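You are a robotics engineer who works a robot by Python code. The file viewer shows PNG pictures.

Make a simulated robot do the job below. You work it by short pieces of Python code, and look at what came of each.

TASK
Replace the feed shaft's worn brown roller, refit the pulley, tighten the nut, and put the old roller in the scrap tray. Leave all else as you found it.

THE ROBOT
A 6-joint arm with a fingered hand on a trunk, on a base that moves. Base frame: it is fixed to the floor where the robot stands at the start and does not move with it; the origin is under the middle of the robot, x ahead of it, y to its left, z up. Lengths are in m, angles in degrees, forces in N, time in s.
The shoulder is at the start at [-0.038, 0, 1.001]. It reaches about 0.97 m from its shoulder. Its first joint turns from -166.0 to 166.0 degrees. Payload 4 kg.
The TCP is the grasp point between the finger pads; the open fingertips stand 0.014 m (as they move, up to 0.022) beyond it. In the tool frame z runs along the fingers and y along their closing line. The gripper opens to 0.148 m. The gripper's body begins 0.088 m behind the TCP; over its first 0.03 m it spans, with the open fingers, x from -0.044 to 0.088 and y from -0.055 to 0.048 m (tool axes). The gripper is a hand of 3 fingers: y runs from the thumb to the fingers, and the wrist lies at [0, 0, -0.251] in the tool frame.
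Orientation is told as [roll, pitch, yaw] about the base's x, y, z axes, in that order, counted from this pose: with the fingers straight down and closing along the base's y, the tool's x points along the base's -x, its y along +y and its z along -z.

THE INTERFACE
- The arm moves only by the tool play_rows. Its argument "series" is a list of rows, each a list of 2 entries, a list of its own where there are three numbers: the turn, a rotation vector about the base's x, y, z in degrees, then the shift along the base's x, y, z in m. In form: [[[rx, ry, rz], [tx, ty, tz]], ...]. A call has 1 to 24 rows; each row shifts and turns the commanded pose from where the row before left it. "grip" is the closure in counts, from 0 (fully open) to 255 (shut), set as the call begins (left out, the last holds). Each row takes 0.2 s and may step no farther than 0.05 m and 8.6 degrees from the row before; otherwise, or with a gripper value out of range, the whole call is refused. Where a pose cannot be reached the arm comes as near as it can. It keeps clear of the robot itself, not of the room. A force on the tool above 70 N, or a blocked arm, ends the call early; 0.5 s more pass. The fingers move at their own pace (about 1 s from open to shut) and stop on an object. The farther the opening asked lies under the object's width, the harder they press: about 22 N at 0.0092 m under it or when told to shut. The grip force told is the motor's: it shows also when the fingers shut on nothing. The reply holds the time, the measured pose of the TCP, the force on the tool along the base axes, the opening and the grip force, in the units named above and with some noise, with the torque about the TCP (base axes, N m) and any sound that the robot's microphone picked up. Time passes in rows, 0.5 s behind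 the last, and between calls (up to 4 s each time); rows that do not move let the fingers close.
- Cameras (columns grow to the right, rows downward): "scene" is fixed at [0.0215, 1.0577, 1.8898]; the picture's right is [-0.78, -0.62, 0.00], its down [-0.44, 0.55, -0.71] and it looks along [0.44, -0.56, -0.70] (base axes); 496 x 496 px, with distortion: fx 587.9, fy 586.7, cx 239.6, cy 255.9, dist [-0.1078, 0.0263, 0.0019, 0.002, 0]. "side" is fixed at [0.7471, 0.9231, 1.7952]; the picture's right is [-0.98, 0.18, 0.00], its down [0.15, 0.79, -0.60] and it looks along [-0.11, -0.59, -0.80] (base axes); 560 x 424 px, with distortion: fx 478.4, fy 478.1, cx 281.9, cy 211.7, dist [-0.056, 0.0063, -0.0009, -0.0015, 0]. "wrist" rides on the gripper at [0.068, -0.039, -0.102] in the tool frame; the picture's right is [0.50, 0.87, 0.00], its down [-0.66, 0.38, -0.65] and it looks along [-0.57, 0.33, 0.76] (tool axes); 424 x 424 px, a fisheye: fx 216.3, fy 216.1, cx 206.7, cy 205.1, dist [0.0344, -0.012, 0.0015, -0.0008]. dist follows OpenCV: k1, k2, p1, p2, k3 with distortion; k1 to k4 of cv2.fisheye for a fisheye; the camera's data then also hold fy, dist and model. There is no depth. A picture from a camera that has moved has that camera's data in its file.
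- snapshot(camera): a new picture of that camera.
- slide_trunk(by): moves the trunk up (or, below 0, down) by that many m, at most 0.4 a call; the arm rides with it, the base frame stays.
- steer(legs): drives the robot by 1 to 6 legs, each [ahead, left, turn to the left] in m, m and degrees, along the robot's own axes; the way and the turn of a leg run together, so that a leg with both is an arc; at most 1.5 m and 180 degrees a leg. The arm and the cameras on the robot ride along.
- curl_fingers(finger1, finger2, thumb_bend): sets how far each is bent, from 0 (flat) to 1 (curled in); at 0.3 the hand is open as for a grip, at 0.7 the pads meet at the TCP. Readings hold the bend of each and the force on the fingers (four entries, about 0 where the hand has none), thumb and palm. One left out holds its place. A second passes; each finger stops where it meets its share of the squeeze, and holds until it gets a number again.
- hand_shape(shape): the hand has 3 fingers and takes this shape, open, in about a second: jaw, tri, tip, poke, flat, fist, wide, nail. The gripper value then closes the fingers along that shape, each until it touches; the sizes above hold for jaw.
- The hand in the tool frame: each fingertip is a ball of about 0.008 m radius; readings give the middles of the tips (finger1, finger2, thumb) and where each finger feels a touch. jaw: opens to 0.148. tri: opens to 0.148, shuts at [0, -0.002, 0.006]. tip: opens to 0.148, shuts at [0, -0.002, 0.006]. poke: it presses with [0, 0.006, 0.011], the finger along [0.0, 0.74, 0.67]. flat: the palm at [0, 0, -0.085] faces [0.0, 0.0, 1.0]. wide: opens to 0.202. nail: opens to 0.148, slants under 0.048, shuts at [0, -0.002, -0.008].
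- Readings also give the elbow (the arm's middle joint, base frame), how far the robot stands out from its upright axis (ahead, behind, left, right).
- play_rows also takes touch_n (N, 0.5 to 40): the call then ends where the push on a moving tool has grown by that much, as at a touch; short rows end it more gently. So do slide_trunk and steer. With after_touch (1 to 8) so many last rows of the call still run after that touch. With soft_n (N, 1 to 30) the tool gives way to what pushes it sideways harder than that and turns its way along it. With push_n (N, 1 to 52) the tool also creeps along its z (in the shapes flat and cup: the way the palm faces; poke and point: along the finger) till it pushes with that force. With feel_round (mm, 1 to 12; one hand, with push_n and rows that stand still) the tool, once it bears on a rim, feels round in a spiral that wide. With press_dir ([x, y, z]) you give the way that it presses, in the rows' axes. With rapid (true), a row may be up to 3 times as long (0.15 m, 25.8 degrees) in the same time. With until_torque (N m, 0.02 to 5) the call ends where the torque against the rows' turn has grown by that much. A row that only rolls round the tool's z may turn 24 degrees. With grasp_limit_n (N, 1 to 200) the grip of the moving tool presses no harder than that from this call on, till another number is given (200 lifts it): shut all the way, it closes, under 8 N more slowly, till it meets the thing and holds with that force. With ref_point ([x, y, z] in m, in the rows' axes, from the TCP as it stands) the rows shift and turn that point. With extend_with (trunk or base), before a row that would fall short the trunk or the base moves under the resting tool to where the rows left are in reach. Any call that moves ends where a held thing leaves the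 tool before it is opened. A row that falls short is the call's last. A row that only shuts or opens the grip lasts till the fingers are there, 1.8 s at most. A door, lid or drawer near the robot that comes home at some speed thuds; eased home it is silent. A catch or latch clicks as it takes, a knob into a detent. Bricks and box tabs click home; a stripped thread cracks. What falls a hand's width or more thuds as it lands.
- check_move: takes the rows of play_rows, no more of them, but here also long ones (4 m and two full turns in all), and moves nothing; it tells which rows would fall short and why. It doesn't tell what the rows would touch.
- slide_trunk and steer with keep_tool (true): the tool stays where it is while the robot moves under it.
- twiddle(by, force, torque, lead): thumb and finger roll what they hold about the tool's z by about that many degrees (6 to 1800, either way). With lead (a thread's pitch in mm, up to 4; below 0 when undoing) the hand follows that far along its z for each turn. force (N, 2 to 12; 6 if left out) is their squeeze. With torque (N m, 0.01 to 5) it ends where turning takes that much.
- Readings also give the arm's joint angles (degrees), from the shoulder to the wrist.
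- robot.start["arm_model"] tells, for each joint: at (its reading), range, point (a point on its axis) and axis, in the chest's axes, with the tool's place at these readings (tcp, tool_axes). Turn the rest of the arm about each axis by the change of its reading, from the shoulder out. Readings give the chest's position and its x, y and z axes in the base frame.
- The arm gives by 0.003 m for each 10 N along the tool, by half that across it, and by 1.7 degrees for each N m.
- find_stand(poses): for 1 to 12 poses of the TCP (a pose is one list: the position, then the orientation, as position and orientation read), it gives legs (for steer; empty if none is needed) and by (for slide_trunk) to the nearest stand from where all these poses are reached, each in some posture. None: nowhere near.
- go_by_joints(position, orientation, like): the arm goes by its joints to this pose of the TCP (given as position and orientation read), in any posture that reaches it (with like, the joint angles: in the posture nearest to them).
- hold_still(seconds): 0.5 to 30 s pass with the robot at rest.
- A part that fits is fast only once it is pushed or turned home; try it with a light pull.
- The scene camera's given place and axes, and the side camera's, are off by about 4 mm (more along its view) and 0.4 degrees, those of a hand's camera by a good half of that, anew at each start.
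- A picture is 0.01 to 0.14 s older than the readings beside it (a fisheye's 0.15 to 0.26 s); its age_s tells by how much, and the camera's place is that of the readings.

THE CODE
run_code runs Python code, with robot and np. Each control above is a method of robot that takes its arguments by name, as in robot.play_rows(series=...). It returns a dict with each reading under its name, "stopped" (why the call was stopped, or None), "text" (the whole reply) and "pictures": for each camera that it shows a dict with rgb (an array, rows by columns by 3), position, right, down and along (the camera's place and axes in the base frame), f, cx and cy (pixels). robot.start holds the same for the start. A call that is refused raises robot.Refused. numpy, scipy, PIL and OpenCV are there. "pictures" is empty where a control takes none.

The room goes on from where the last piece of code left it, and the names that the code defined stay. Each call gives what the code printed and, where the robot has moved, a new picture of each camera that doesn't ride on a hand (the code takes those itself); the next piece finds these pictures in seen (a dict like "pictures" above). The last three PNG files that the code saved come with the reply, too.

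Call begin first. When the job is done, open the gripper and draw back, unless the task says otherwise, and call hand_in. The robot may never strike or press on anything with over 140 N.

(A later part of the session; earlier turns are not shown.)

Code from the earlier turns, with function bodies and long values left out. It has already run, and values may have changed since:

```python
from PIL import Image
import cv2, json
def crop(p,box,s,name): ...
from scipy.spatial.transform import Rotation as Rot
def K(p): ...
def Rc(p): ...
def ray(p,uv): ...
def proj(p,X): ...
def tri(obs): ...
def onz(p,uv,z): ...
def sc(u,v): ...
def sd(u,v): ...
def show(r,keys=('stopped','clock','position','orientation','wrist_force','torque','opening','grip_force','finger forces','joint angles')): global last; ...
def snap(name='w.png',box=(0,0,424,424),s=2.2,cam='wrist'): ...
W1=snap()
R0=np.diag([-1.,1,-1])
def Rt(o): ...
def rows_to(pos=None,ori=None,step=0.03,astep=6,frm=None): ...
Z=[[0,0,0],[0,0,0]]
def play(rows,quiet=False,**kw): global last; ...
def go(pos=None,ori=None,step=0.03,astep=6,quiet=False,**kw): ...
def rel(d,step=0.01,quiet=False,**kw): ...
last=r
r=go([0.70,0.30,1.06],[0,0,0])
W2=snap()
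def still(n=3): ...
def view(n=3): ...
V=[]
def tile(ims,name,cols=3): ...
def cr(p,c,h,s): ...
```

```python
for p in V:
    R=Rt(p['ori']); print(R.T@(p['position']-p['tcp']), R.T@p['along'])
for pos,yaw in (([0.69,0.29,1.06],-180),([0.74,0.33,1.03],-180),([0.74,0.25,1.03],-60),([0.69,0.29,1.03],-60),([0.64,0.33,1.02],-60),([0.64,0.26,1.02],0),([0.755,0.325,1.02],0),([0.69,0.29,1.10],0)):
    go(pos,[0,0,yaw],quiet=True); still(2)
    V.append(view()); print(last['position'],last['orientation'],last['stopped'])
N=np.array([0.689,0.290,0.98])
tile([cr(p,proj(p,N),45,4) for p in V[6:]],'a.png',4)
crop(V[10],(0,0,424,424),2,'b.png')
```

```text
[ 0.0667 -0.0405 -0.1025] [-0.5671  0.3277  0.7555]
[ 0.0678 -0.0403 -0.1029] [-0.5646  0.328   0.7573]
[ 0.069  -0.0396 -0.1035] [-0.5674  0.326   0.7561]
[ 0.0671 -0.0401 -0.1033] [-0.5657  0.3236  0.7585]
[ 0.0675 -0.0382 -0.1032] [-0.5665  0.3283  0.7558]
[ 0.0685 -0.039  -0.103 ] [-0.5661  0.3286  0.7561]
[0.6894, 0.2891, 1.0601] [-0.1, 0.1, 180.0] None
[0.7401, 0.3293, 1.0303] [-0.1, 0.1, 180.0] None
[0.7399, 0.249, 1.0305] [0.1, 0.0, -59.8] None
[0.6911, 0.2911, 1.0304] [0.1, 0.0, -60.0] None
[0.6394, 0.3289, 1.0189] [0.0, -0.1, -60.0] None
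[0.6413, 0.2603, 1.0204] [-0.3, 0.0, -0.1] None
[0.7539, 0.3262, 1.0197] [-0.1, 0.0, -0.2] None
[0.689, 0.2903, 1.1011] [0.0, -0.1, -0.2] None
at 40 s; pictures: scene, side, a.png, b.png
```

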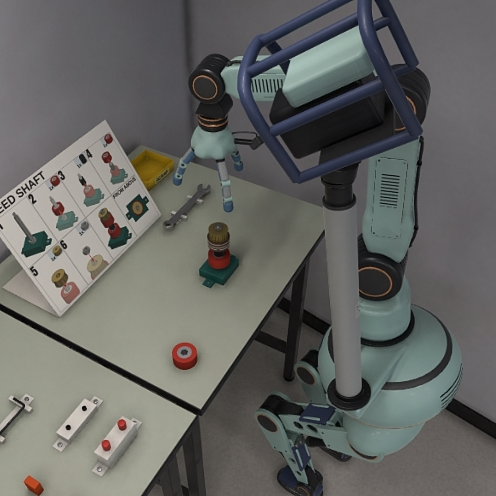

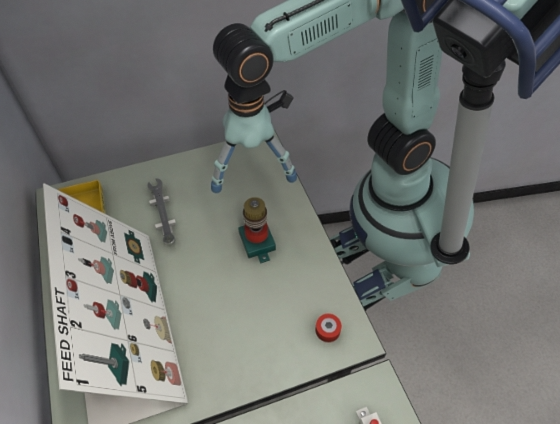

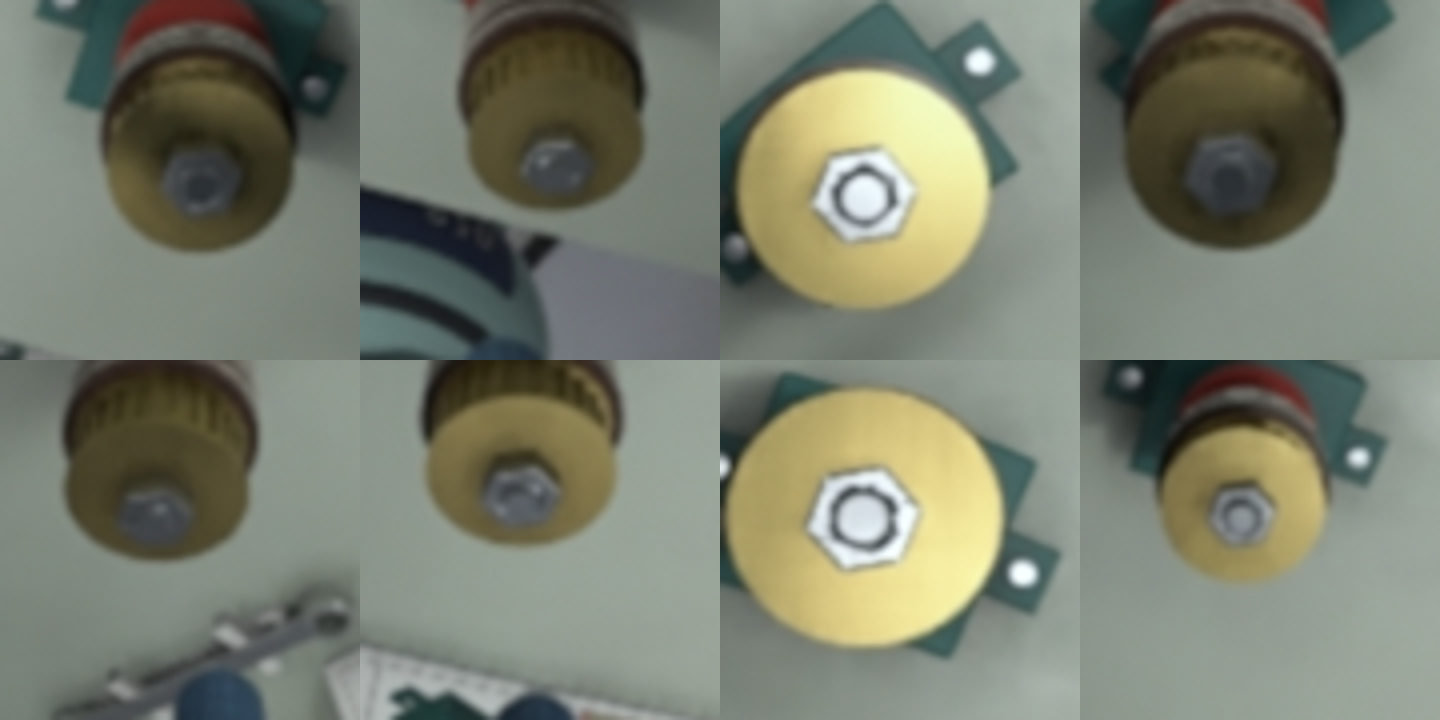

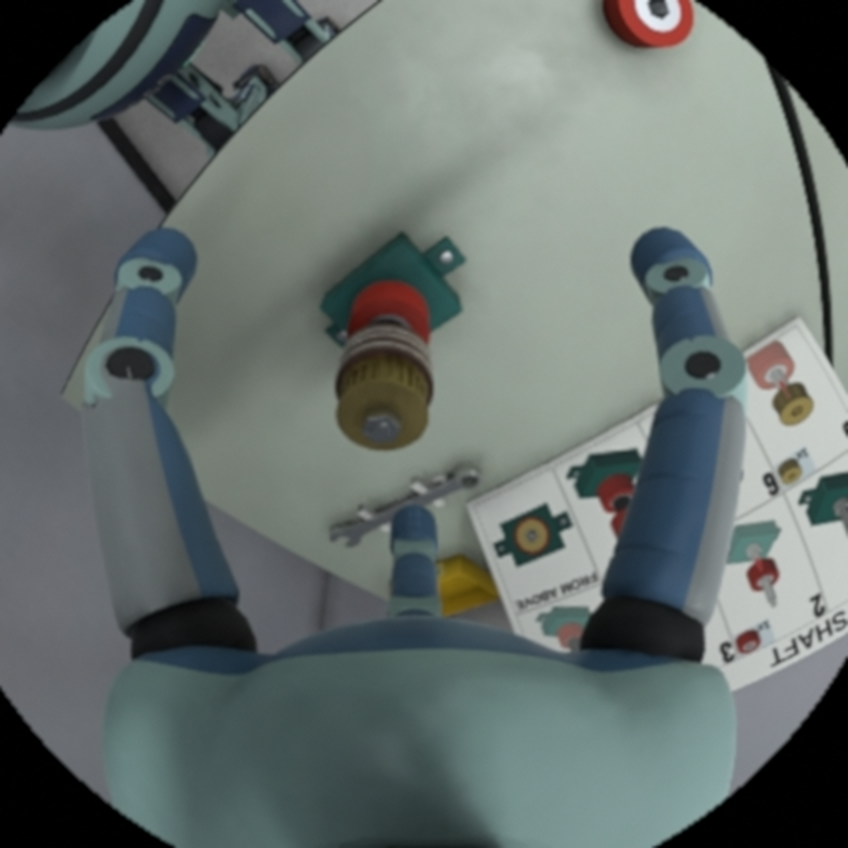

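```python
from scipy.optimize import least_squares
from scipy.ndimage import map_coordinates, gaussian_filter
CAL=np.zeros(6)
def cal(p,c=None):
    c=CAL if c is None else c
    q=dict(p); R=Rc(p); R2=Rot.from_rotvec(c[3:]).as_matrix()@R
    q['position']=np.array(p['position'])+R.T@c[:3]; q['right'],q['down'],q['along']=R2
    return q
def circ(c,r,z,a): return np.stack([c[0]+r*np.cos(a),c[1]+r*np.sin(a),np.full_like(a,z)],1)
def yellowness(p):
    im=p['rgb'].astype(float); return (im[...,0]-im[...,2])
def rim(p,c,r,z,span=70,w=0.005):
    Y=yellowness(p); d=np.array(c[:2])-p['position'][:2]; a0=np.arctan2(d[1],d[0])
    if np.linalg.norm(d)<0.02: span=180
    pts=[]
    for a in a0+np.radians(np.linspace(-span,span,25)):
        rr=np.linspace(r-w,r+w,61); X=np.stack([c[0]+rr*np.cos(a),c[1]+rr*np.sin(a),np.full_like(rr,z)],1)
        uv=proj(p,X); v=map_coordinates(Y,[uv[:,1],uv[:,0]],order=3)
        hi,lo=v[:12].mean(),v[-12:].mean()
        if hi-lo<15: continue
        m=(hi+lo)/2; idx=np.where((v[:-1]>m)&(v[1:]<=m))[0]
        if len(idx)==0: continue
        i=idx[-1]; t=(v[i]-m)/(v[i]-v[i+1]); pts.append(uv[i]+t*(uv[i+1]-uv[i]))
    return np.array(pts)
allV=V+[W2,W1]
c0=[0.688,0.290]; r0=0.0205; z0=0.972; 
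bolt=[np.array([0.6819,0.343,0.843]),np.array([0.699,0.236,0.843])]
def blob(p,X,h=5):
    u=proj(p,X); x0,y0=int(round(u[0])),int(round(u[1]))
    if not(h<x0<423-h and h<y0<423-h): return None
    im=p['rgb'][y0-h:y0+h+1,x0-h:x0+h+1].astype(float); 
    g=im[...,0]; 
    if g.max()<200: return None
    w=np.clip(g-170,0,None); yy,xx=np.mgrid[y0-h:y0+h+1,x0-h:x0+h+1]
    return np.array([(w*xx).sum()/w.sum(),(w*yy).sum()/w.sum()])
for it in range(3):
    E=[rim(cal(p),c0,r0,z0) for p in allV]
    def res(x):
        out=[]
        for i,(p,e) in enumerate(zip(allV,E)):
            q=cal(p,x[4:10]); q['position']=q['position']+x[10+3*i:13+3*i]
            for uv in e:
                X=onz(q,uv,x[3]); out.append((np.hypot(*(X[:2]-x[:2]))-x[2])/0.0003)
        out+=list(x[4:7]/0.002)+list(x[7:10]/0.004)+list(x[10:]/0.0004)
        return np.array(out)
    s=least_squares(res,np.r_[c0,r0,z0,CAL,np.zeros(3*len(allV))],loss='soft_l1',x_scale=0.001)
    c0=s.x[:2];r0=s.x[2];z0=s.x[3];CAL=s.x[4:10]
    print(s.x[:10]*1000,np.std(s.fun),[len(e) for e in E])
print(s.x[10:].reshape(-1,3)*1000)
print(np.sqrt(np.diag(np.linalg.inv(s.jac.T@s.jac)))[:10]*1000)
```

```text
[687.9041 284.8499  22.7657 963.0494   0.7946   0.1892   0.3261  -3.8419
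   1.7668   0.7421] 0.8082030857720452 [9, 0, 8, 10, 17, 15, 19, 14, 16, 14, 8, 3, 13, 13, 14, 13]
[688.02   283.6254  22.8572 962.2554   0.3182  -0.1399   0.0825  -0.6874
  -0.8433  -2.4288] 0.777167720290829 [25, 25, 25, 25, 25, 25, 25, 25, 25, 25, 25, 25, 25, 25, 25, 25]
[688.0517 283.5405  22.8335 962.5102  -0.0774  -0.2408  -0.0258   0.7189
  -2.9538  -2.6034] 0.8214562405888232 [25, 25, 25, 25, 25, 25, 25, 25, 25, 25, 25, 25, 25, 25, 25, 25]
[[-0.8726 -0.0177 -0.2198]
 [ 0.0667  0.8625  0.1387]
 [ 0.1227 -0.017   0.1364]
 [ 0.6361 -0.1044  0.2665]
 [ 0.0927  0.3335 -0.0837]
 [-0.3905 -0.344   1.3541]
 [ 0.3581 -0.1496  0.007 ]
 [ 0.0194  0.3862  0.0267]
 [-0.0467 -0.1366 -4.1436]
 [-0.3734 -0.1238 -0.0811]
 [ 0.2151  0.1384  0.3751]
 [ 0.387  -0.2277  0.1856]
 [-0.1456  0.1343 -3.1831]
 [ 0.0327 -0.1301 -0.0099]
 [-0.2806 -0.4274 -0.1221]
 [-0.0706  0.3053 -0.0662]]
[0.1749 0.1638 0.1133 2.1321 0.4552 1.3673 1.5565 2.2583 2.1377 2.7734]
at 40 s; pictures: none, as the robot has not moved
```

```python
from PIL import ImageDraw
def ortho(p,c,z,half=0.03,n=360,grid=0.005,docal=True):
    # picture: right = -y, up = +x  (as seen from above, robot at bottom)
    q=cal(p) if docal else p
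    t=(np.arange(n)+.5)/n*2*half-half
    gy,gx=np.meshgrid(-t,-t); X=np.stack([c[0]+gx.ravel(),c[1]+gy.ravel(),np.full(n*n,z)],1)
    uv=proj(q,X).astype(np.float32).reshape(n,n,2)
    im=Image.fromarray(cv2.remap(p['rgb'],uv[...,0],uv[...,1],cv2.INTER_CUBIC))
    if grid:
        d=ImageDraw.Draw(im); k=int(half/grid)
        for i in range(-k,k+1):
            for j in range(-k,k+1):
                x=n/2+i*grid/half*n/2-.5;y=n/2+j*grid/half*n/2-.5
                s=2 if (i==0 and j==0) else 0.6
                d.ellipse([x-s,y-s,x+s,y+s],fill=(255,0,0) if (i==0 or j==0) else (0,0,255))
    return im
tile([ortho(allV[i],c0,0.9705) for i in (0,1,3,4,5,7,8,10,11,12,13,14)],'a.png',4)
tile([ortho(allV[i],c0,0.83,0.08,360,0.01) for i in (6,8,9,10,11,12,13,14)],'b.png',4)
```

```text
at 40 s; pictures: a.png, b.png
```

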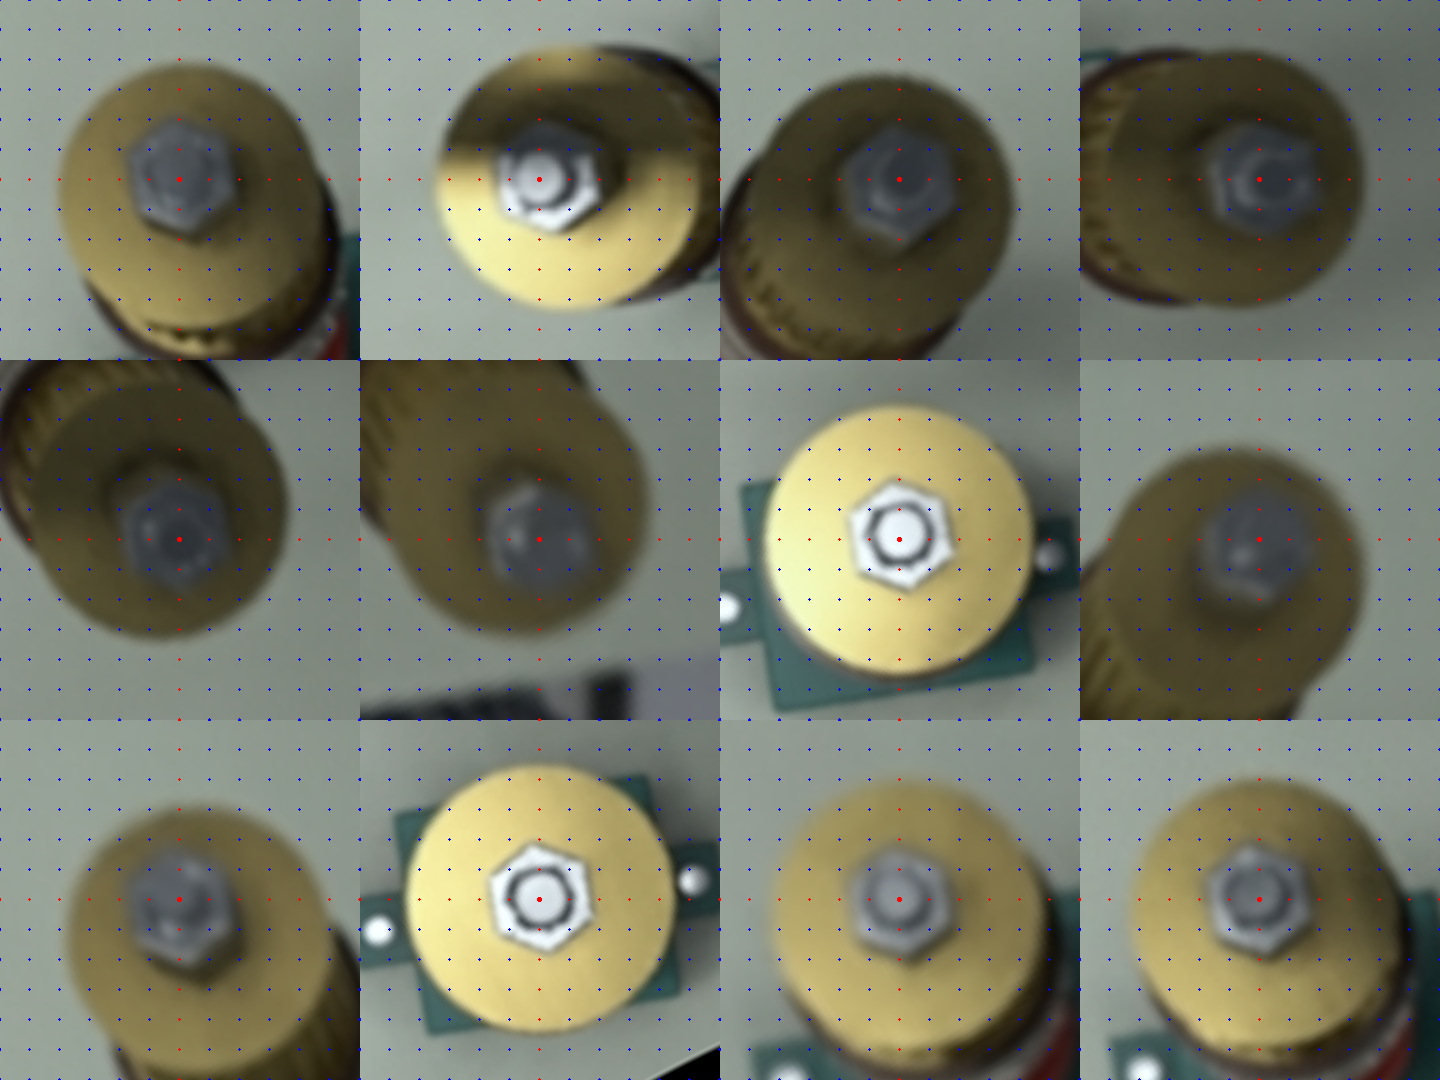

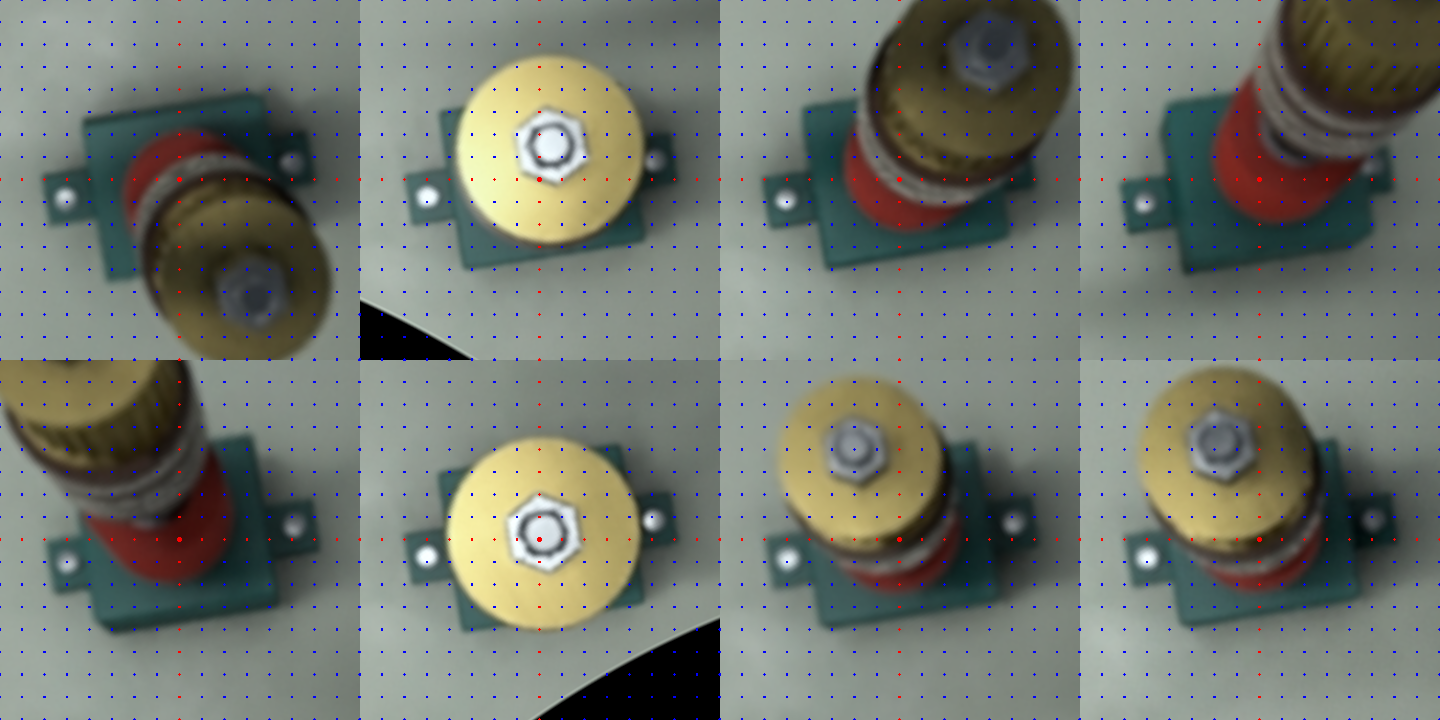

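```python
AX=np.array([0.6882,0.2835])
SV=[]
go([0.80,0.20,1.08],[0,0,0],quiet=True)
for pos,yaw in (([0.86,0.16,0.96],0),([0.93,0.13,0.94],-30),([0.89,0.10,0.93],-90),([0.84,0.19,0.90],-30)):
    go(pos,[0,0,yaw],quiet=True); still(2)
    SV.append(view()); print(last['position'],last['orientation'],last['stopped'],last['joint angles'])
tile([Image.fromarray(p['rgb']).resize((742,742),Image.BICUBIC) for p in SV],'a.png',2)
tile([ortho(p,[0.905,0.16],0.84,0.12,720,0.01) for p in SV],'b.png',2)
```

```text
[0.8598, 0.162, 0.9599] [0.2, 0.1, 0.4] None [3.4, 15.7, 0.0, 87.1, 0.9, 66.0, -94.1]
[0.9296, 0.1299, 0.9407] [-0.1, 0.0, -30.3] None [6.1, 28.3, 0.0, 69.2, 1.2, 71.3, -66.1]
[0.8896, 0.1001, 0.9281] [0.1, -0.1, -89.8] None [9.8, 22.8, 0.0, 80.8, 2.0, 65.1, -10.7]
[0.84, 0.1896, 0.9007] [-0.1, -0.4, -30.5] None [-0.2, 16.2, 0.0, 96.9, -0.3, 55.4, -59.2]
at 51 s; pictures: scene, side, a.png, b.png
```

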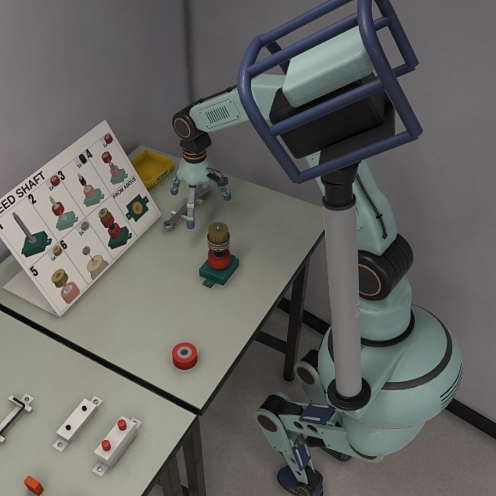

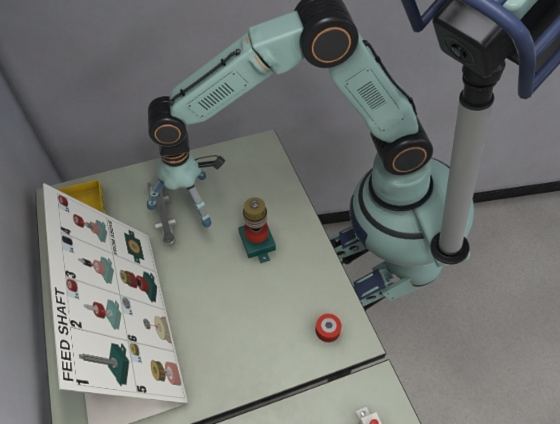

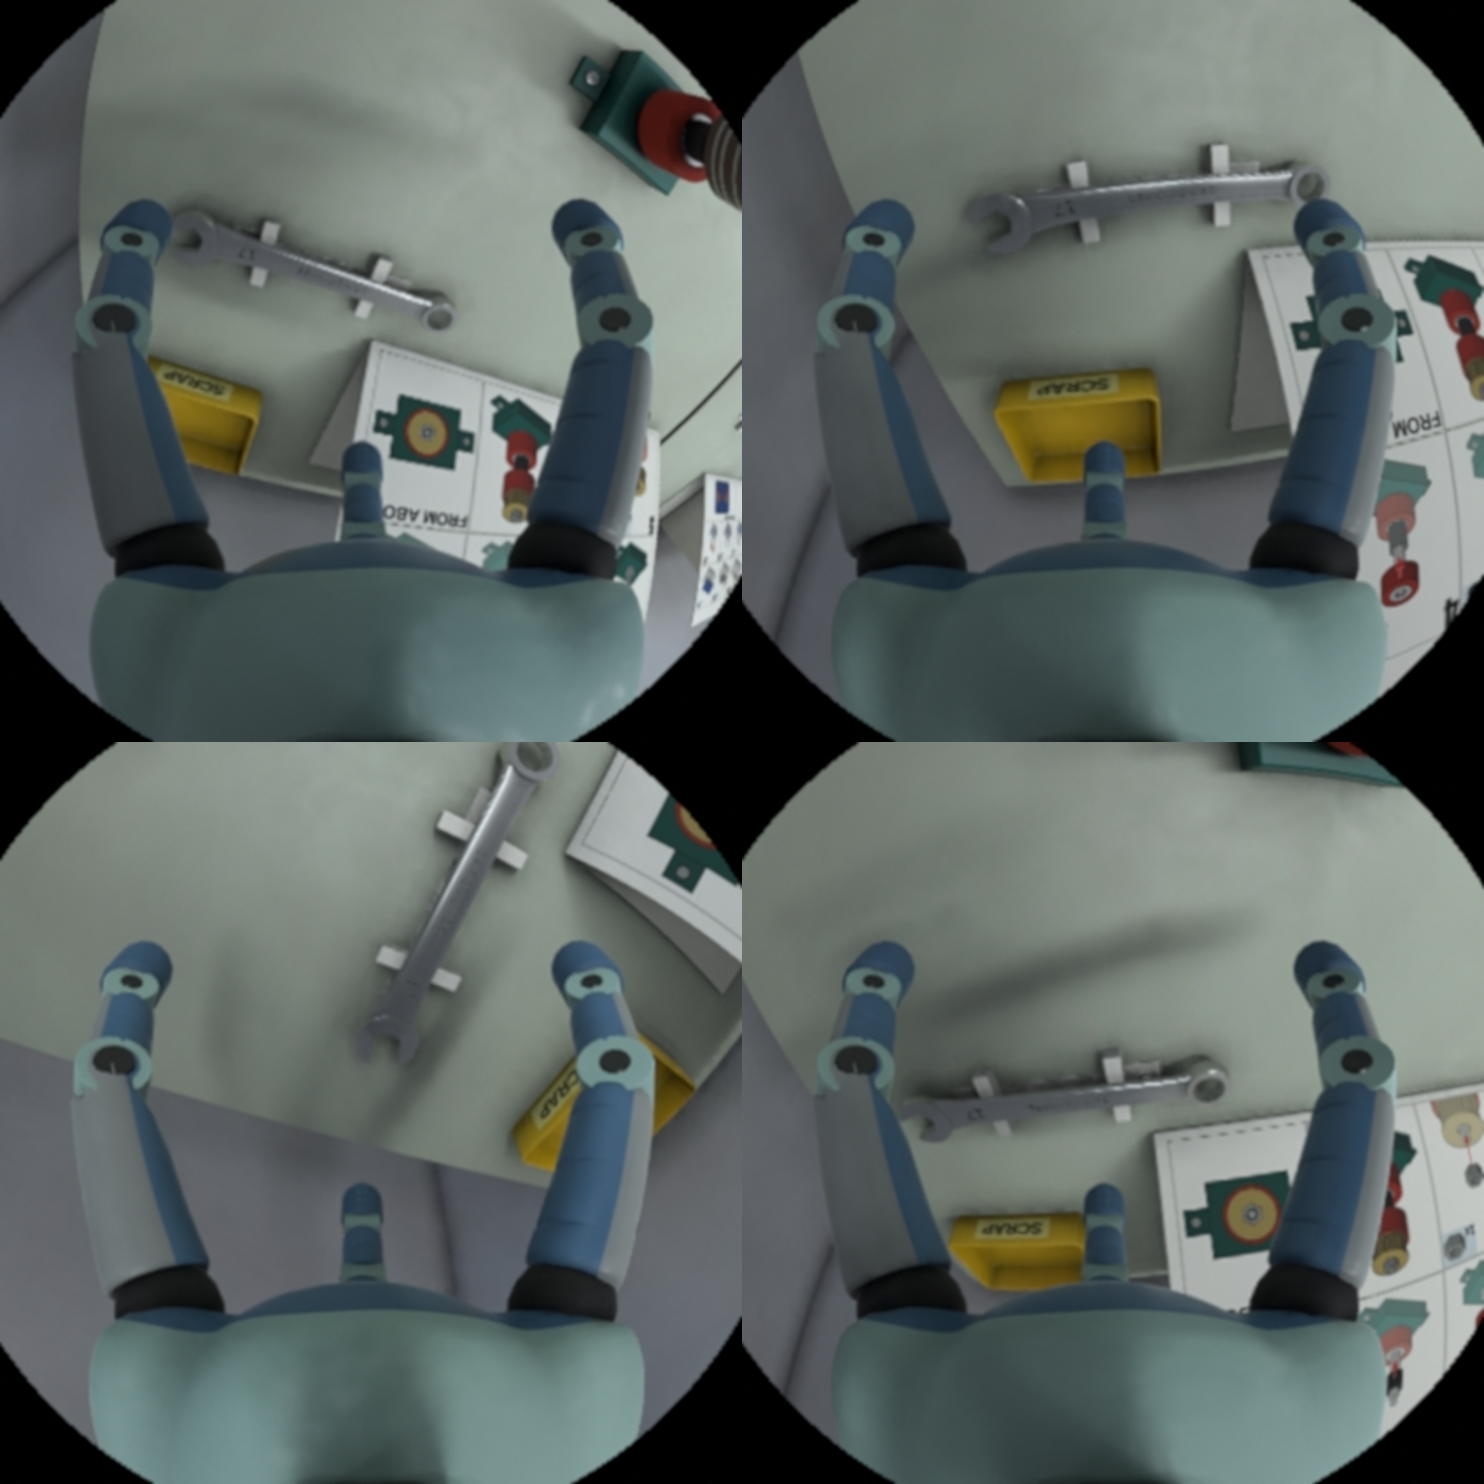

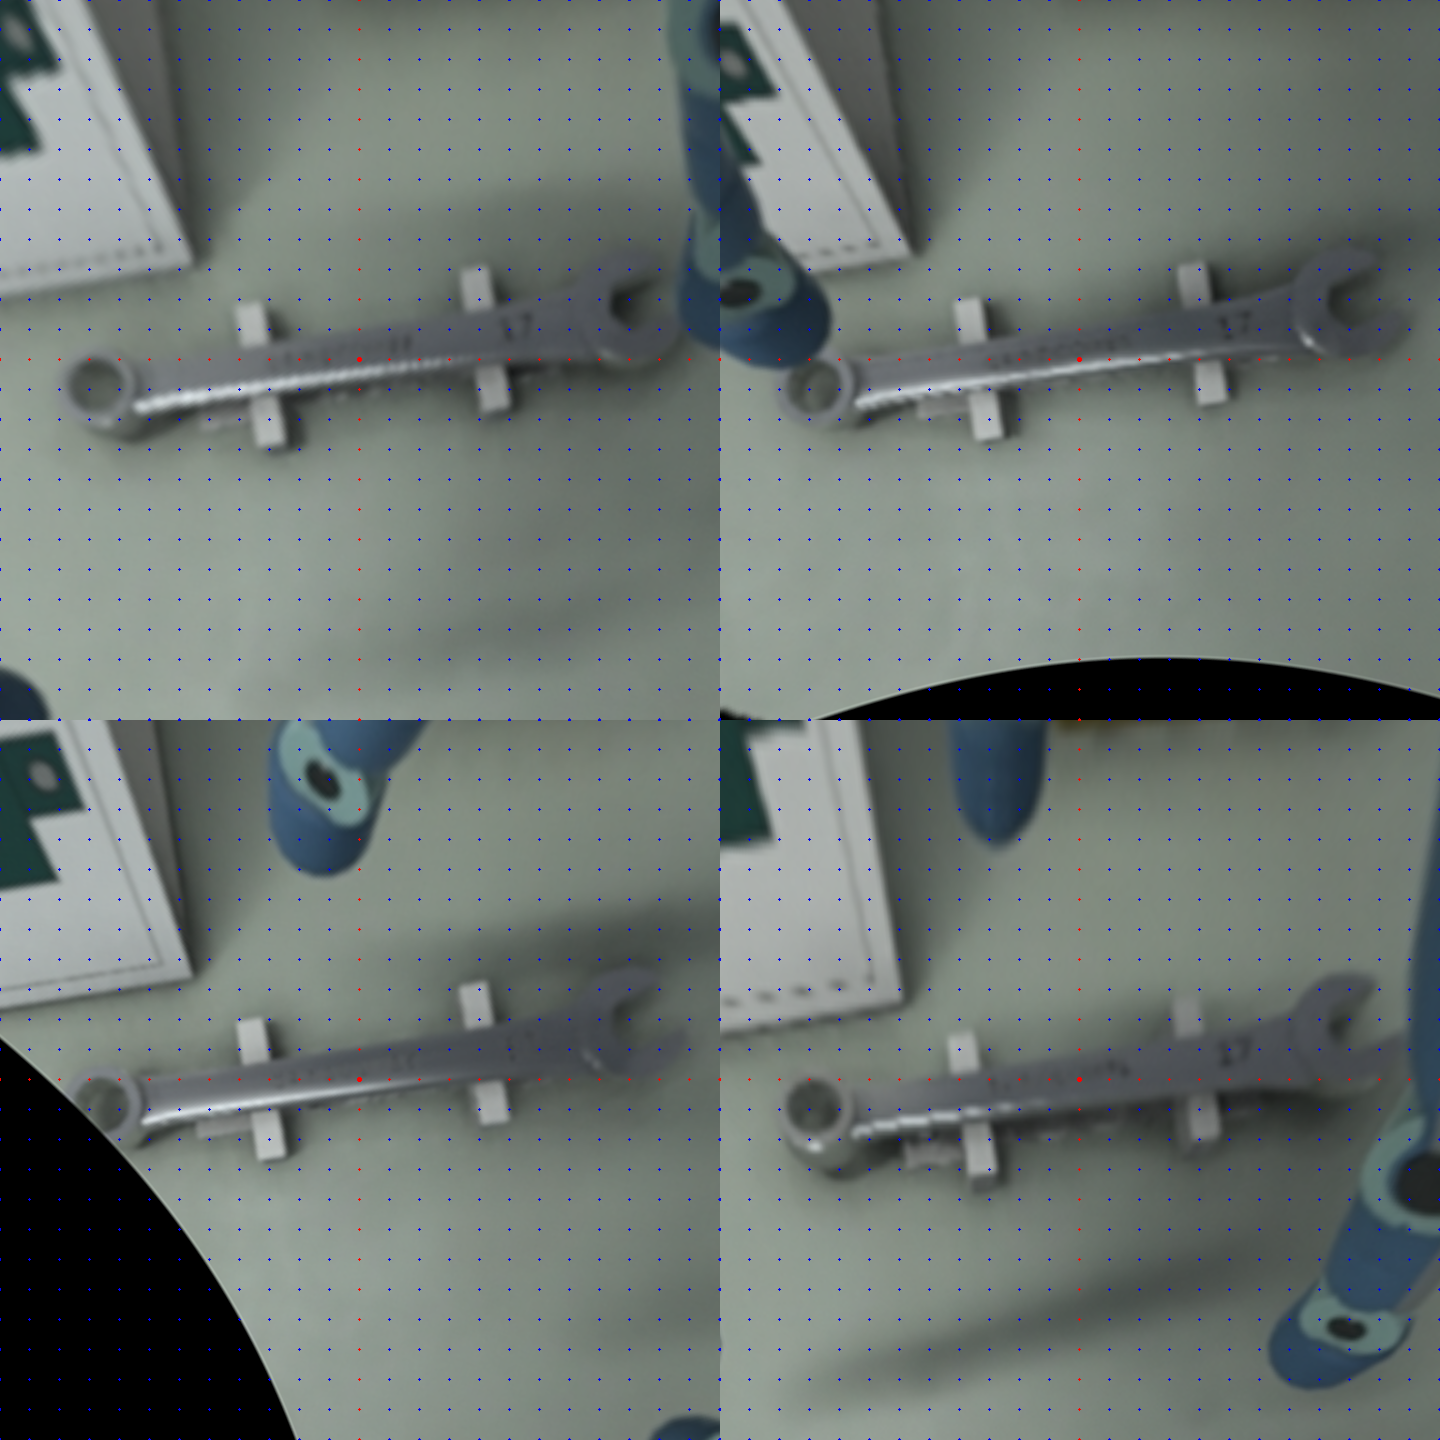

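```python
def o2w(px,c,z,half,n): 
    return np.array([c[0]+half-(px[1])/n*2*half, c[1]+half-(px[0])/n*2*half, z])
def tri_o(views,pxs,c,z,half,n):
    obs=[]
    for p,px in zip(views,pxs):
        if px is None: continue
        px=(px[0]%n,px[1]%n); q=cal(p); obs.append((q,proj(q,o2w(px,c,z,half,n))))
    return tri(obs)
a=([0.905,0.16],0.84,0.12,720)
print('ring',tri_o(SV,[(98,385),(817,385),(104,1105),(816,1107)],*a))
print('rest1 far',tri_o(SV,[(249,305),(968,299),(250,1019),(961,1034)],*a))
print('rest1 near',tri_o(SV,[(271,445),(989,438),(271,1159),(983,1175)],*a))
print('rest2 far',tri_o(SV,[(474,267),(1191,263),(472,983),(1186,999)],*a))
print('rest2 near',tri_o(SV,[(495,408),(1213,403),(495,1123),(1206,1139)],*a))
print('17',tri_o(SV,[(516,328),(1234,326),(520,1046),(1234,1050)],*a))
print('chart corner',tri_o(SV,[(194,263),(913,254),(193,976),(903,999)],*a))
print('label',tri_o(SV,[(203,430),(919,419),(197,1138),(908,1168)],*a))
tile([cr(SV[3],proj(cal(SV[3]),[0.897,0.235,0.835]),45,8),cr(SV[0],proj(cal(SV[0]),[0.897,0.235,0.835]),45,8),cr(SV[2],proj(cal(SV[2]),[0.897,0.225,0.835]),45,8),cr(SV[3],proj(cal(SV[3]),[0.915,0.1,0.835]),45,8)],'a.png',2)
```

```text
ring (array([0.8969, 0.2475, 0.839 ]), [[-0.1, -0.2], [-0.6, -0.1], [1.1, -1.4], [-0.8, 0.1]])
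rest1 far (array([0.9283, 0.1995, 0.8319]), [[-0.3, -0.0], [-0.5, -0.0], [0.8, -1.4], [-0.6, 0.1]])
rest1 near (array([0.88  , 0.1922, 0.8309]), [[-0.2, -0.2], [-0.8, -0.3], [0.9, -1.3], [-0.3, 0.4]])
rest2 far (array([0.9403, 0.1219, 0.8329]), [[-0.0, -0.2], [-0.8, -0.1], [0.3, -0.8], [0.2, 0.5]])
rest2 near (array([0.892 , 0.1144, 0.8323]), [[-0.3, -0.4], [-0.8, -0.1], [0.6, -1.3], [-0.1, 0.7]])
17 (array([0.9164, 0.1078, 0.8391]), [[-0.2, 0.1], [-0.8, -0.2], [0.6, -1.3], [-0.3, 0.3]])
chart corner (array([0.946 , 0.2207, 0.8267]), [[-0.2, -0.1], [-0.5, -0.2], [1.0, -1.1], [-0.6, 0.1]])
label (array([0.8887, 0.22  , 0.8219]), [[0.3, -0.1], [-1.0, 0.2], [0.4, -1.2], [-0.4, 0.3]])
at 51 s; pictures: a.png
```

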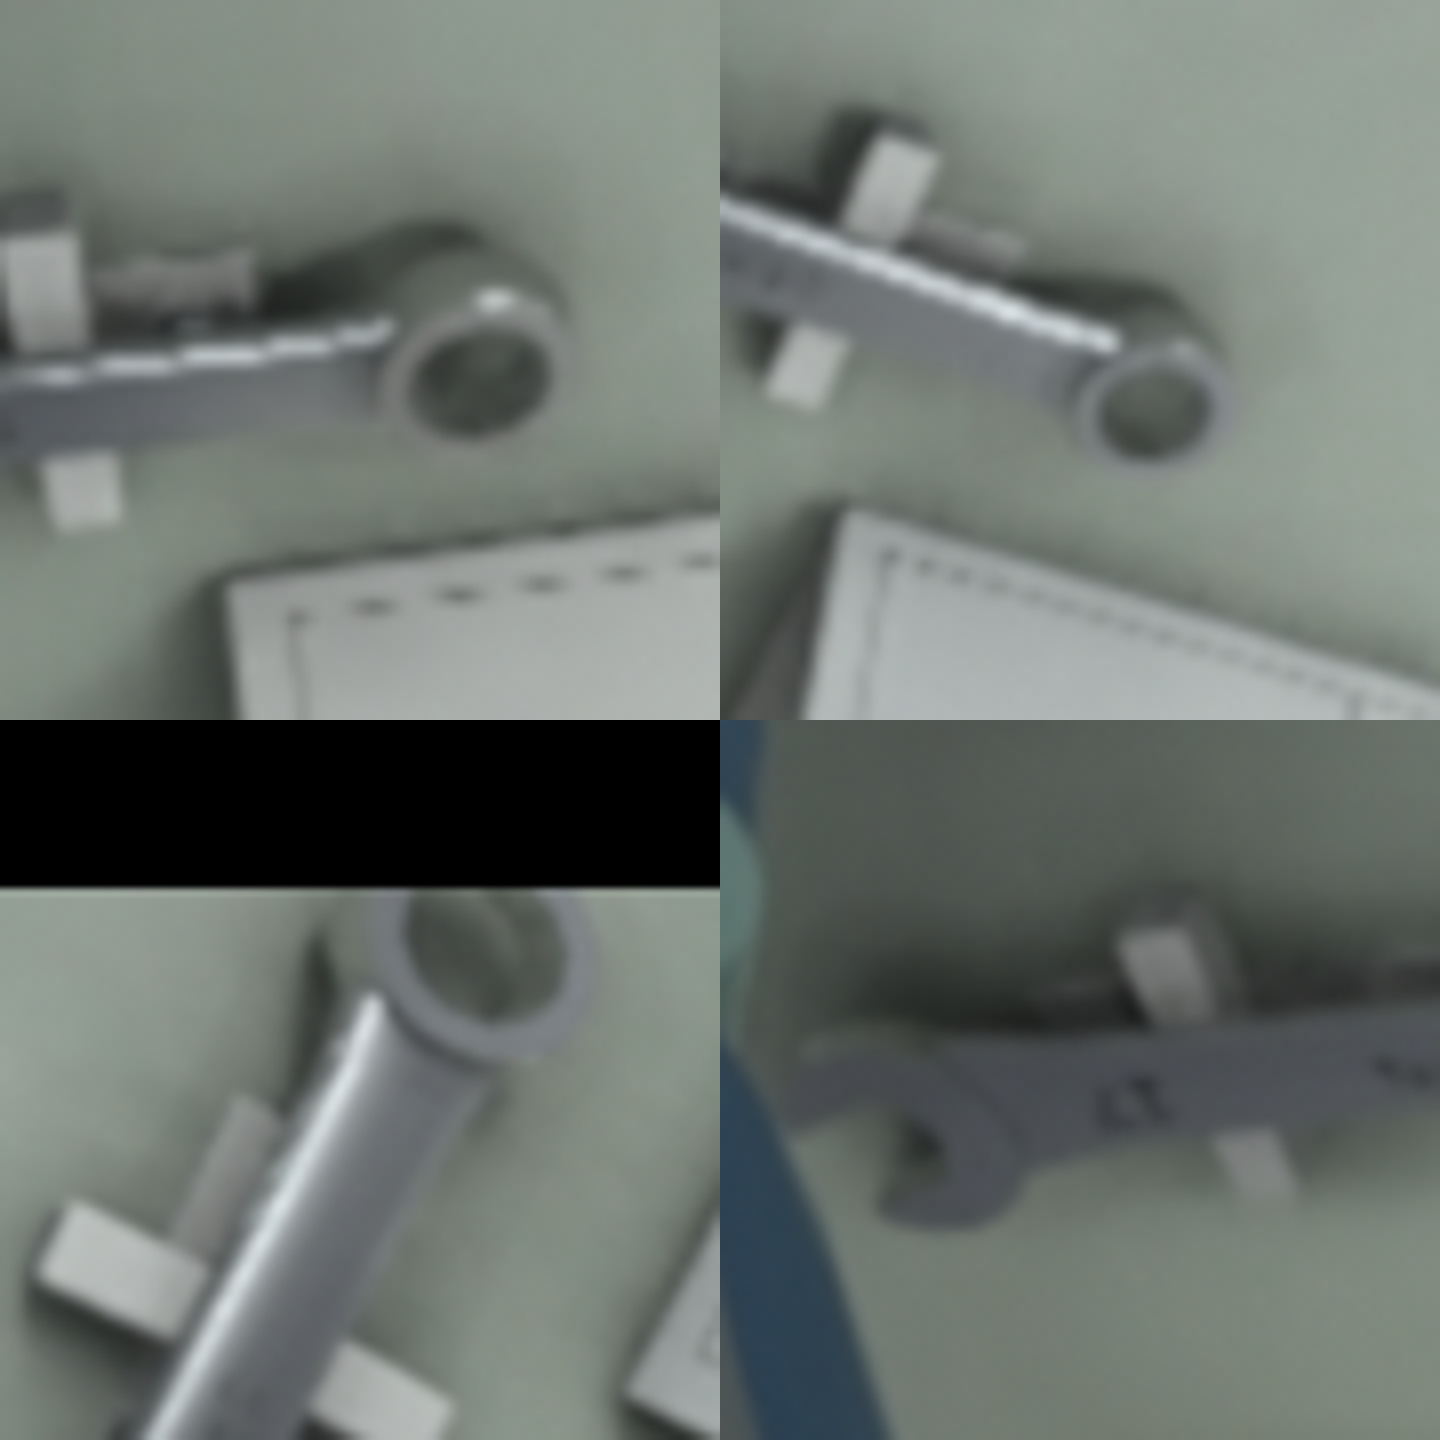

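```python
go([0.83,0.17,0.92],[0,0,-21],quiet=True)
r=go([0.85,0.18,0.885],[0,-25,-21],step=0.015); still(2)
SV.append(view())
crop(SV[-1],(0,0,424,424),2,'a.png')
q=cal(SV[-1])
tile([cr(q,proj(q,[0.897,0.22,0.83]),45,8),cr(q,proj(q,[0.91,0.13,0.83]),45,8)],'b.png',2)
```

```text
{'stopped': None, 'clock': 52.9, 'position': [0.8488, 0.1799, 0.8862], 'orientation': [0.5, -24.6, -20.8], 'wrist_force': [-0.9, 0.1, -0.8], 'torque': [-0.03, -0.02, 0.04], 'opening': 0.1481, 'grip_force': 0.0, 'finger forces': [0.1, 0.1, 0.1, 0.0, 0.0, 0.0], 'joint angles': [-4.0, 8.5, 0.0, 117.3, -28.5, 22.5, -40.9]}
at 53 s; pictures: scene, side, a.png, b.png
```

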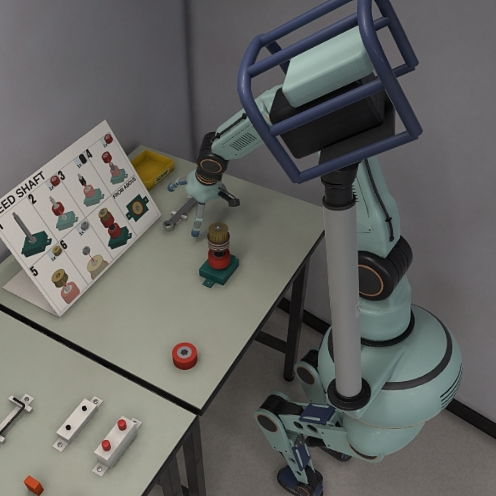

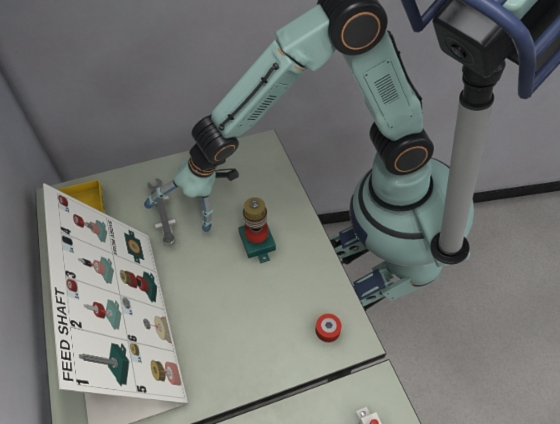

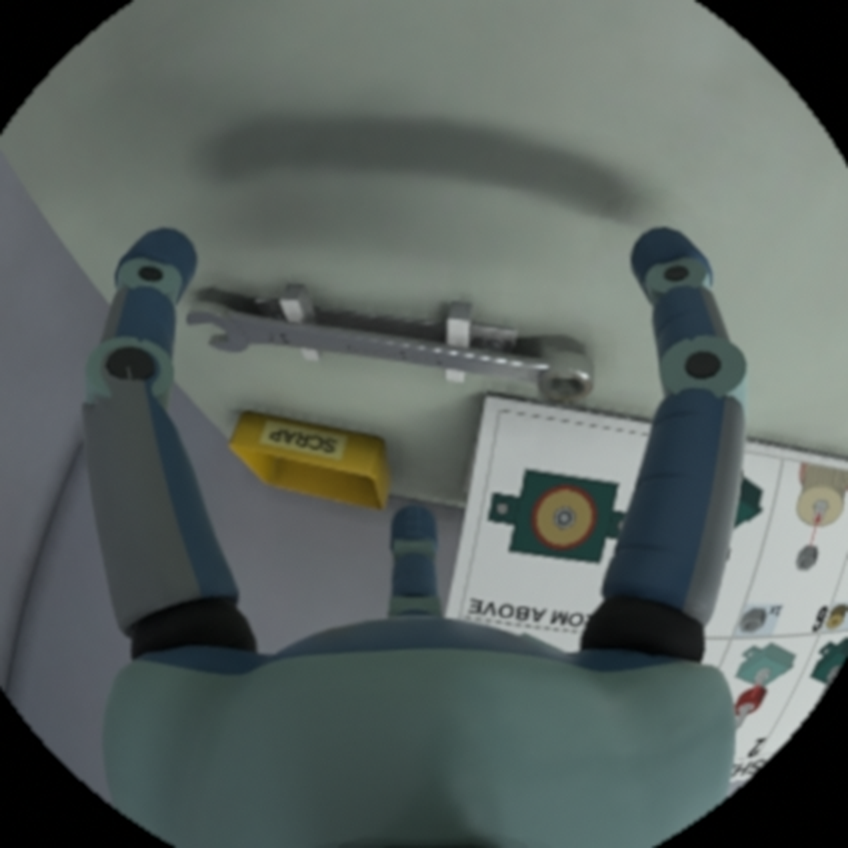

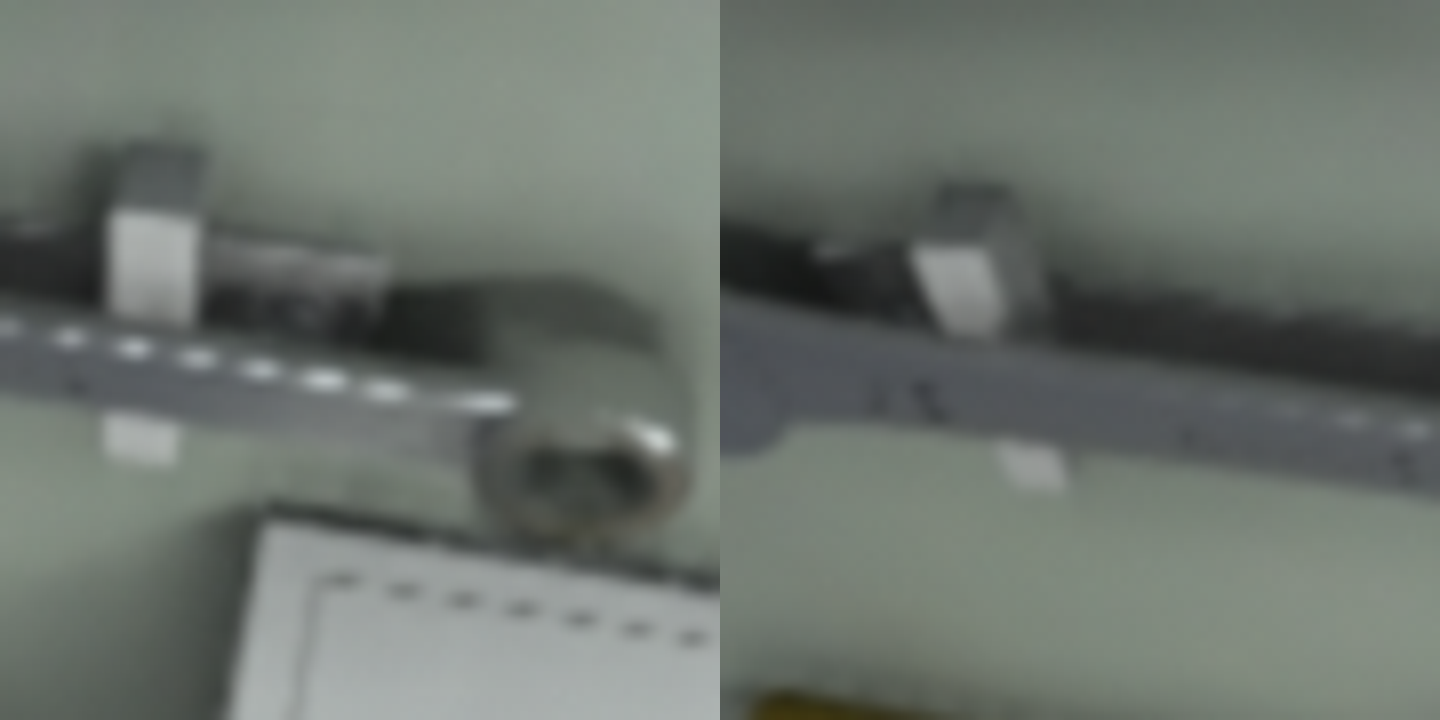

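```python
go([0.85,0.17,0.93],[0,0,-21],quiet=True)
go([0.9162,0.1574,0.92],[0,0,-81.2],quiet=True)
for g in (100,150,180,200,220,240,255,195):
    r=play([Z],grip=g,quiet=True); print(g,r['opening'],r['fingertips'],r['grip_force'],r['bend'])
```

```text
100 0.0902 [[0.046, 0.0262, 0.0056], [-0.0453, 0.0259, 0.0055], [-0.0001, -0.0526, 0.0062]] 0.2 [0.46, 0.46, 0.45]
150 0.053 [[0.0264, 0.0157, 0.0051], [-0.0259, 0.0139, 0.0047], [-0.0003, -0.0336, 0.005]] 0.0 [0.58, 0.58, 0.55]
180 0.0427 [[0.0252, 0.015, 0.0057], [-0.0249, 0.0151, 0.0063], [-0.0001, -0.029, 0.0062]] 0.0 [0.59, 0.59, 0.58]
200 0.0312 [[0.0195, 0.011, 0.0066], [-0.0195, 0.011, 0.0061], [-0.0007, -0.0231, 0.0051]] 0.1 [0.63, 0.63, 0.61]
220 0.0185 [[0.0128, 0.0076, 0.0049], [-0.0137, 0.0081, 0.0055], [0.0003, -0.0168, 0.0054]] 0.1 [0.66, 0.66, 0.65]
240 0.0098 [[0.0094, 0.0043, 0.0049], [-0.0095, 0.0049, 0.0054], [-0.0008, -0.0118, 0.0048]] 0.1 [0.69, 0.69, 0.67]
255 0.0 [[0.0057, 0.0031, 0.0058], [-0.0059, 0.0037, 0.0062], [0.0002, -0.0059, 0.0073]] 21.8 [0.7, 0.7, 0.7]
195 0.0341 [[0.0217, 0.0128, 0.0061], [-0.0214, 0.0129, 0.0056], [0.0011, -0.0247, 0.0055]] 0.0 [0.61, 0.61, 0.61]
at 67 s; pictures: scene, side
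```

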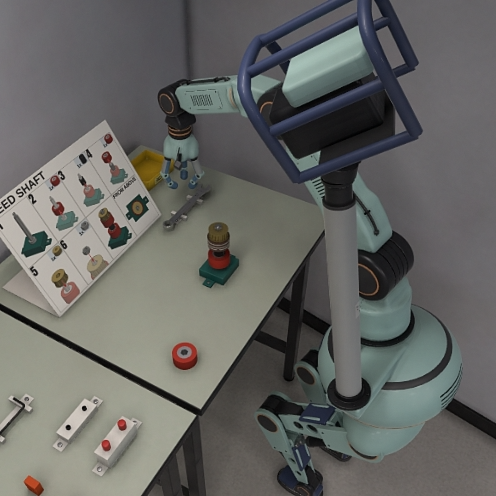

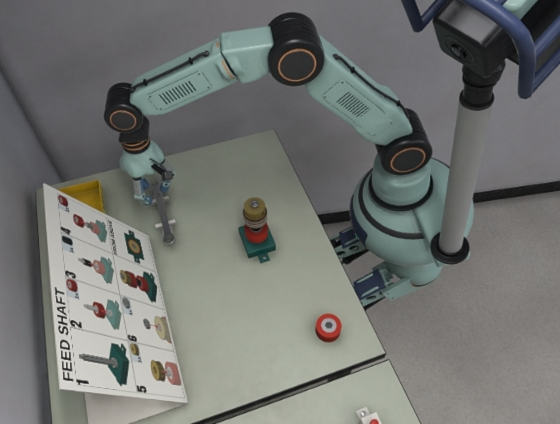

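```python
go([0.84,0.12,0.87],[0,0,-81.2],grip=187,quiet=True)
go([0.84,0.12,0.846],[0,0,-81.2],quiet=True); show(still(3))
r=rel([0,0,-0.018],step=0.001,touch_n=2); print(r['text'])
show(still(3))
rel([0,0,0.03],quiet=True)
go([0.9175,0.1576,0.875],[0,0,-81.2],quiet=True)
go([0.9175,0.1576,0.862],[0,0,-81.2],quiet=True); show(still(3)); print(last['fingertips'])
p=view(); SV.append(p); crop(p,(0,0,424,424),2,'a.png')
ortho(p,[0.905,0.17],0.838,0.10,1000,0.01).save('b.png')
```

```text
{'stopped': None, 'clock': 69.4, 'position': [0.8403, 0.1194, 0.8468], 'orientation': [-0.3, 0.0, -81.1], 'wrist_force': [-0.3, -0.1, -0.1], 'torque': [0.05, -0.01, 0.01], 'opening': 0.0388, 'grip_force': 0.0, 'finger forces': [0.0, 0.0, 0.0, 0.1, 0.0, 0.0], 'joint angles': [8.2, 21.5, 0.0, 98.3, 2.0, 49.3, -18.3]}
{'stopped': "stopped in row 12: the force on the tool changed by as much as was asked; the commanded pose now lies on the row's line, as far along as the tool got", 'clock': 72.3, 'position': [0.8407, 0.1173, 0.8356], 'orientation': [-0.3, 0.0, -81.1], 'wrist_force': [1.0, 0.2, -0.1], 'torque': [0.02, 0.01, 0.05], 'opening': 0.0388, 'grip_force': 0.2, 'finger forces': [0.0, 0.0, 0.0, 0.0, 0.0, 0.1], 'joint angles': [8.2, 22.6, 0.0, 98.6, 2.1, 47.9, -18.4]}
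clock: 72.3
position: [0.8407, 0.1173, 0.8356]
orientation: [-0.3, 0.0, -81.1]
wrist_force: [1.0, 0.2, -0.1]
torque: [0.02, 0.01, 0.05]
opening: 0.0388
grip_force: 0.2
shape: jaw
bend: [0.59, 0.59, 0.59]
finger forces: [0.0, 0.0, 0.0, 0.0, 0.0, 0.1]
fingertips: [[0.0242, 0.0134, 0.0057], [-0.0242, 0.014, 0.0057], [-0.0001, -0.0275, 0.0063]]
joint angles: [8.2, 22.6, 0.0, 98.6, 2.1, 47.9, -18.4]
elbow: [0.5625, 0.1642, 1.2907]
joints allow a turn about the tool's z of: [190.0, -150.0]
trunk travel left (down, up): [-0.15, 0.167]
robot x, y, heading: [0.3636, 0.1907, 0.2]
stands out: [0.53, 0.316, 0.373, 0.26]
chest position: [0.2972, 0.1895, 1.0055]
chest axes: [[0.9806, -0.0009, -0.196], [0.0009, 1.0, 0.0], [0.196, -0.0002, 0.9806]]
stopped in row 12: the force on the tool changed by as much as was asked; the commanded pose now lies on the row's line, as far along as the tool got
{'stopped': None, 'clock': 73.2, 'position': [0.8391, 0.1199, 0.8347], 'orientation': [-0.3, 0.0, -81.1], 'wrist_force': [-0.6, 0.3, 0.9], 'torque': [0.01, 0.03, 0.02], 'opening': 0.0388, 'grip_force': 0.1, 'finger forces': [0.0, 0.0, 0.0, 0.0, 0.0, 0.0], 'joint angles': [8.1, 22.5, 0.0, 98.7, 2.1, 47.9, -18.3]}
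{'stopped': None, 'clock': 76.6, 'position': [0.9185, 0.1575, 0.8624], 'orientation': [0.1, 0.2, -81.5], 'wrist_force': [-0.2, 0.0, -0.2], 'torque': [-0.02, 0.01, 0.03], 'opening': 0.039, 'grip_force': 0.1, 'finger forces': [0.0, 0.0, 0.0, 0.0, 0.0, 0.0], 'joint angles': [3.3, 30.0, 0.0, 79.4, 0.9, 59.2, -12.3]}
[[0.0242, 0.0134, 0.0057], [-0.0242, 0.014, 0.0057], [-0.0001, -0.0275, 0.0063]]
at 77 s; pictures: scene, side, a.png, b.png
```

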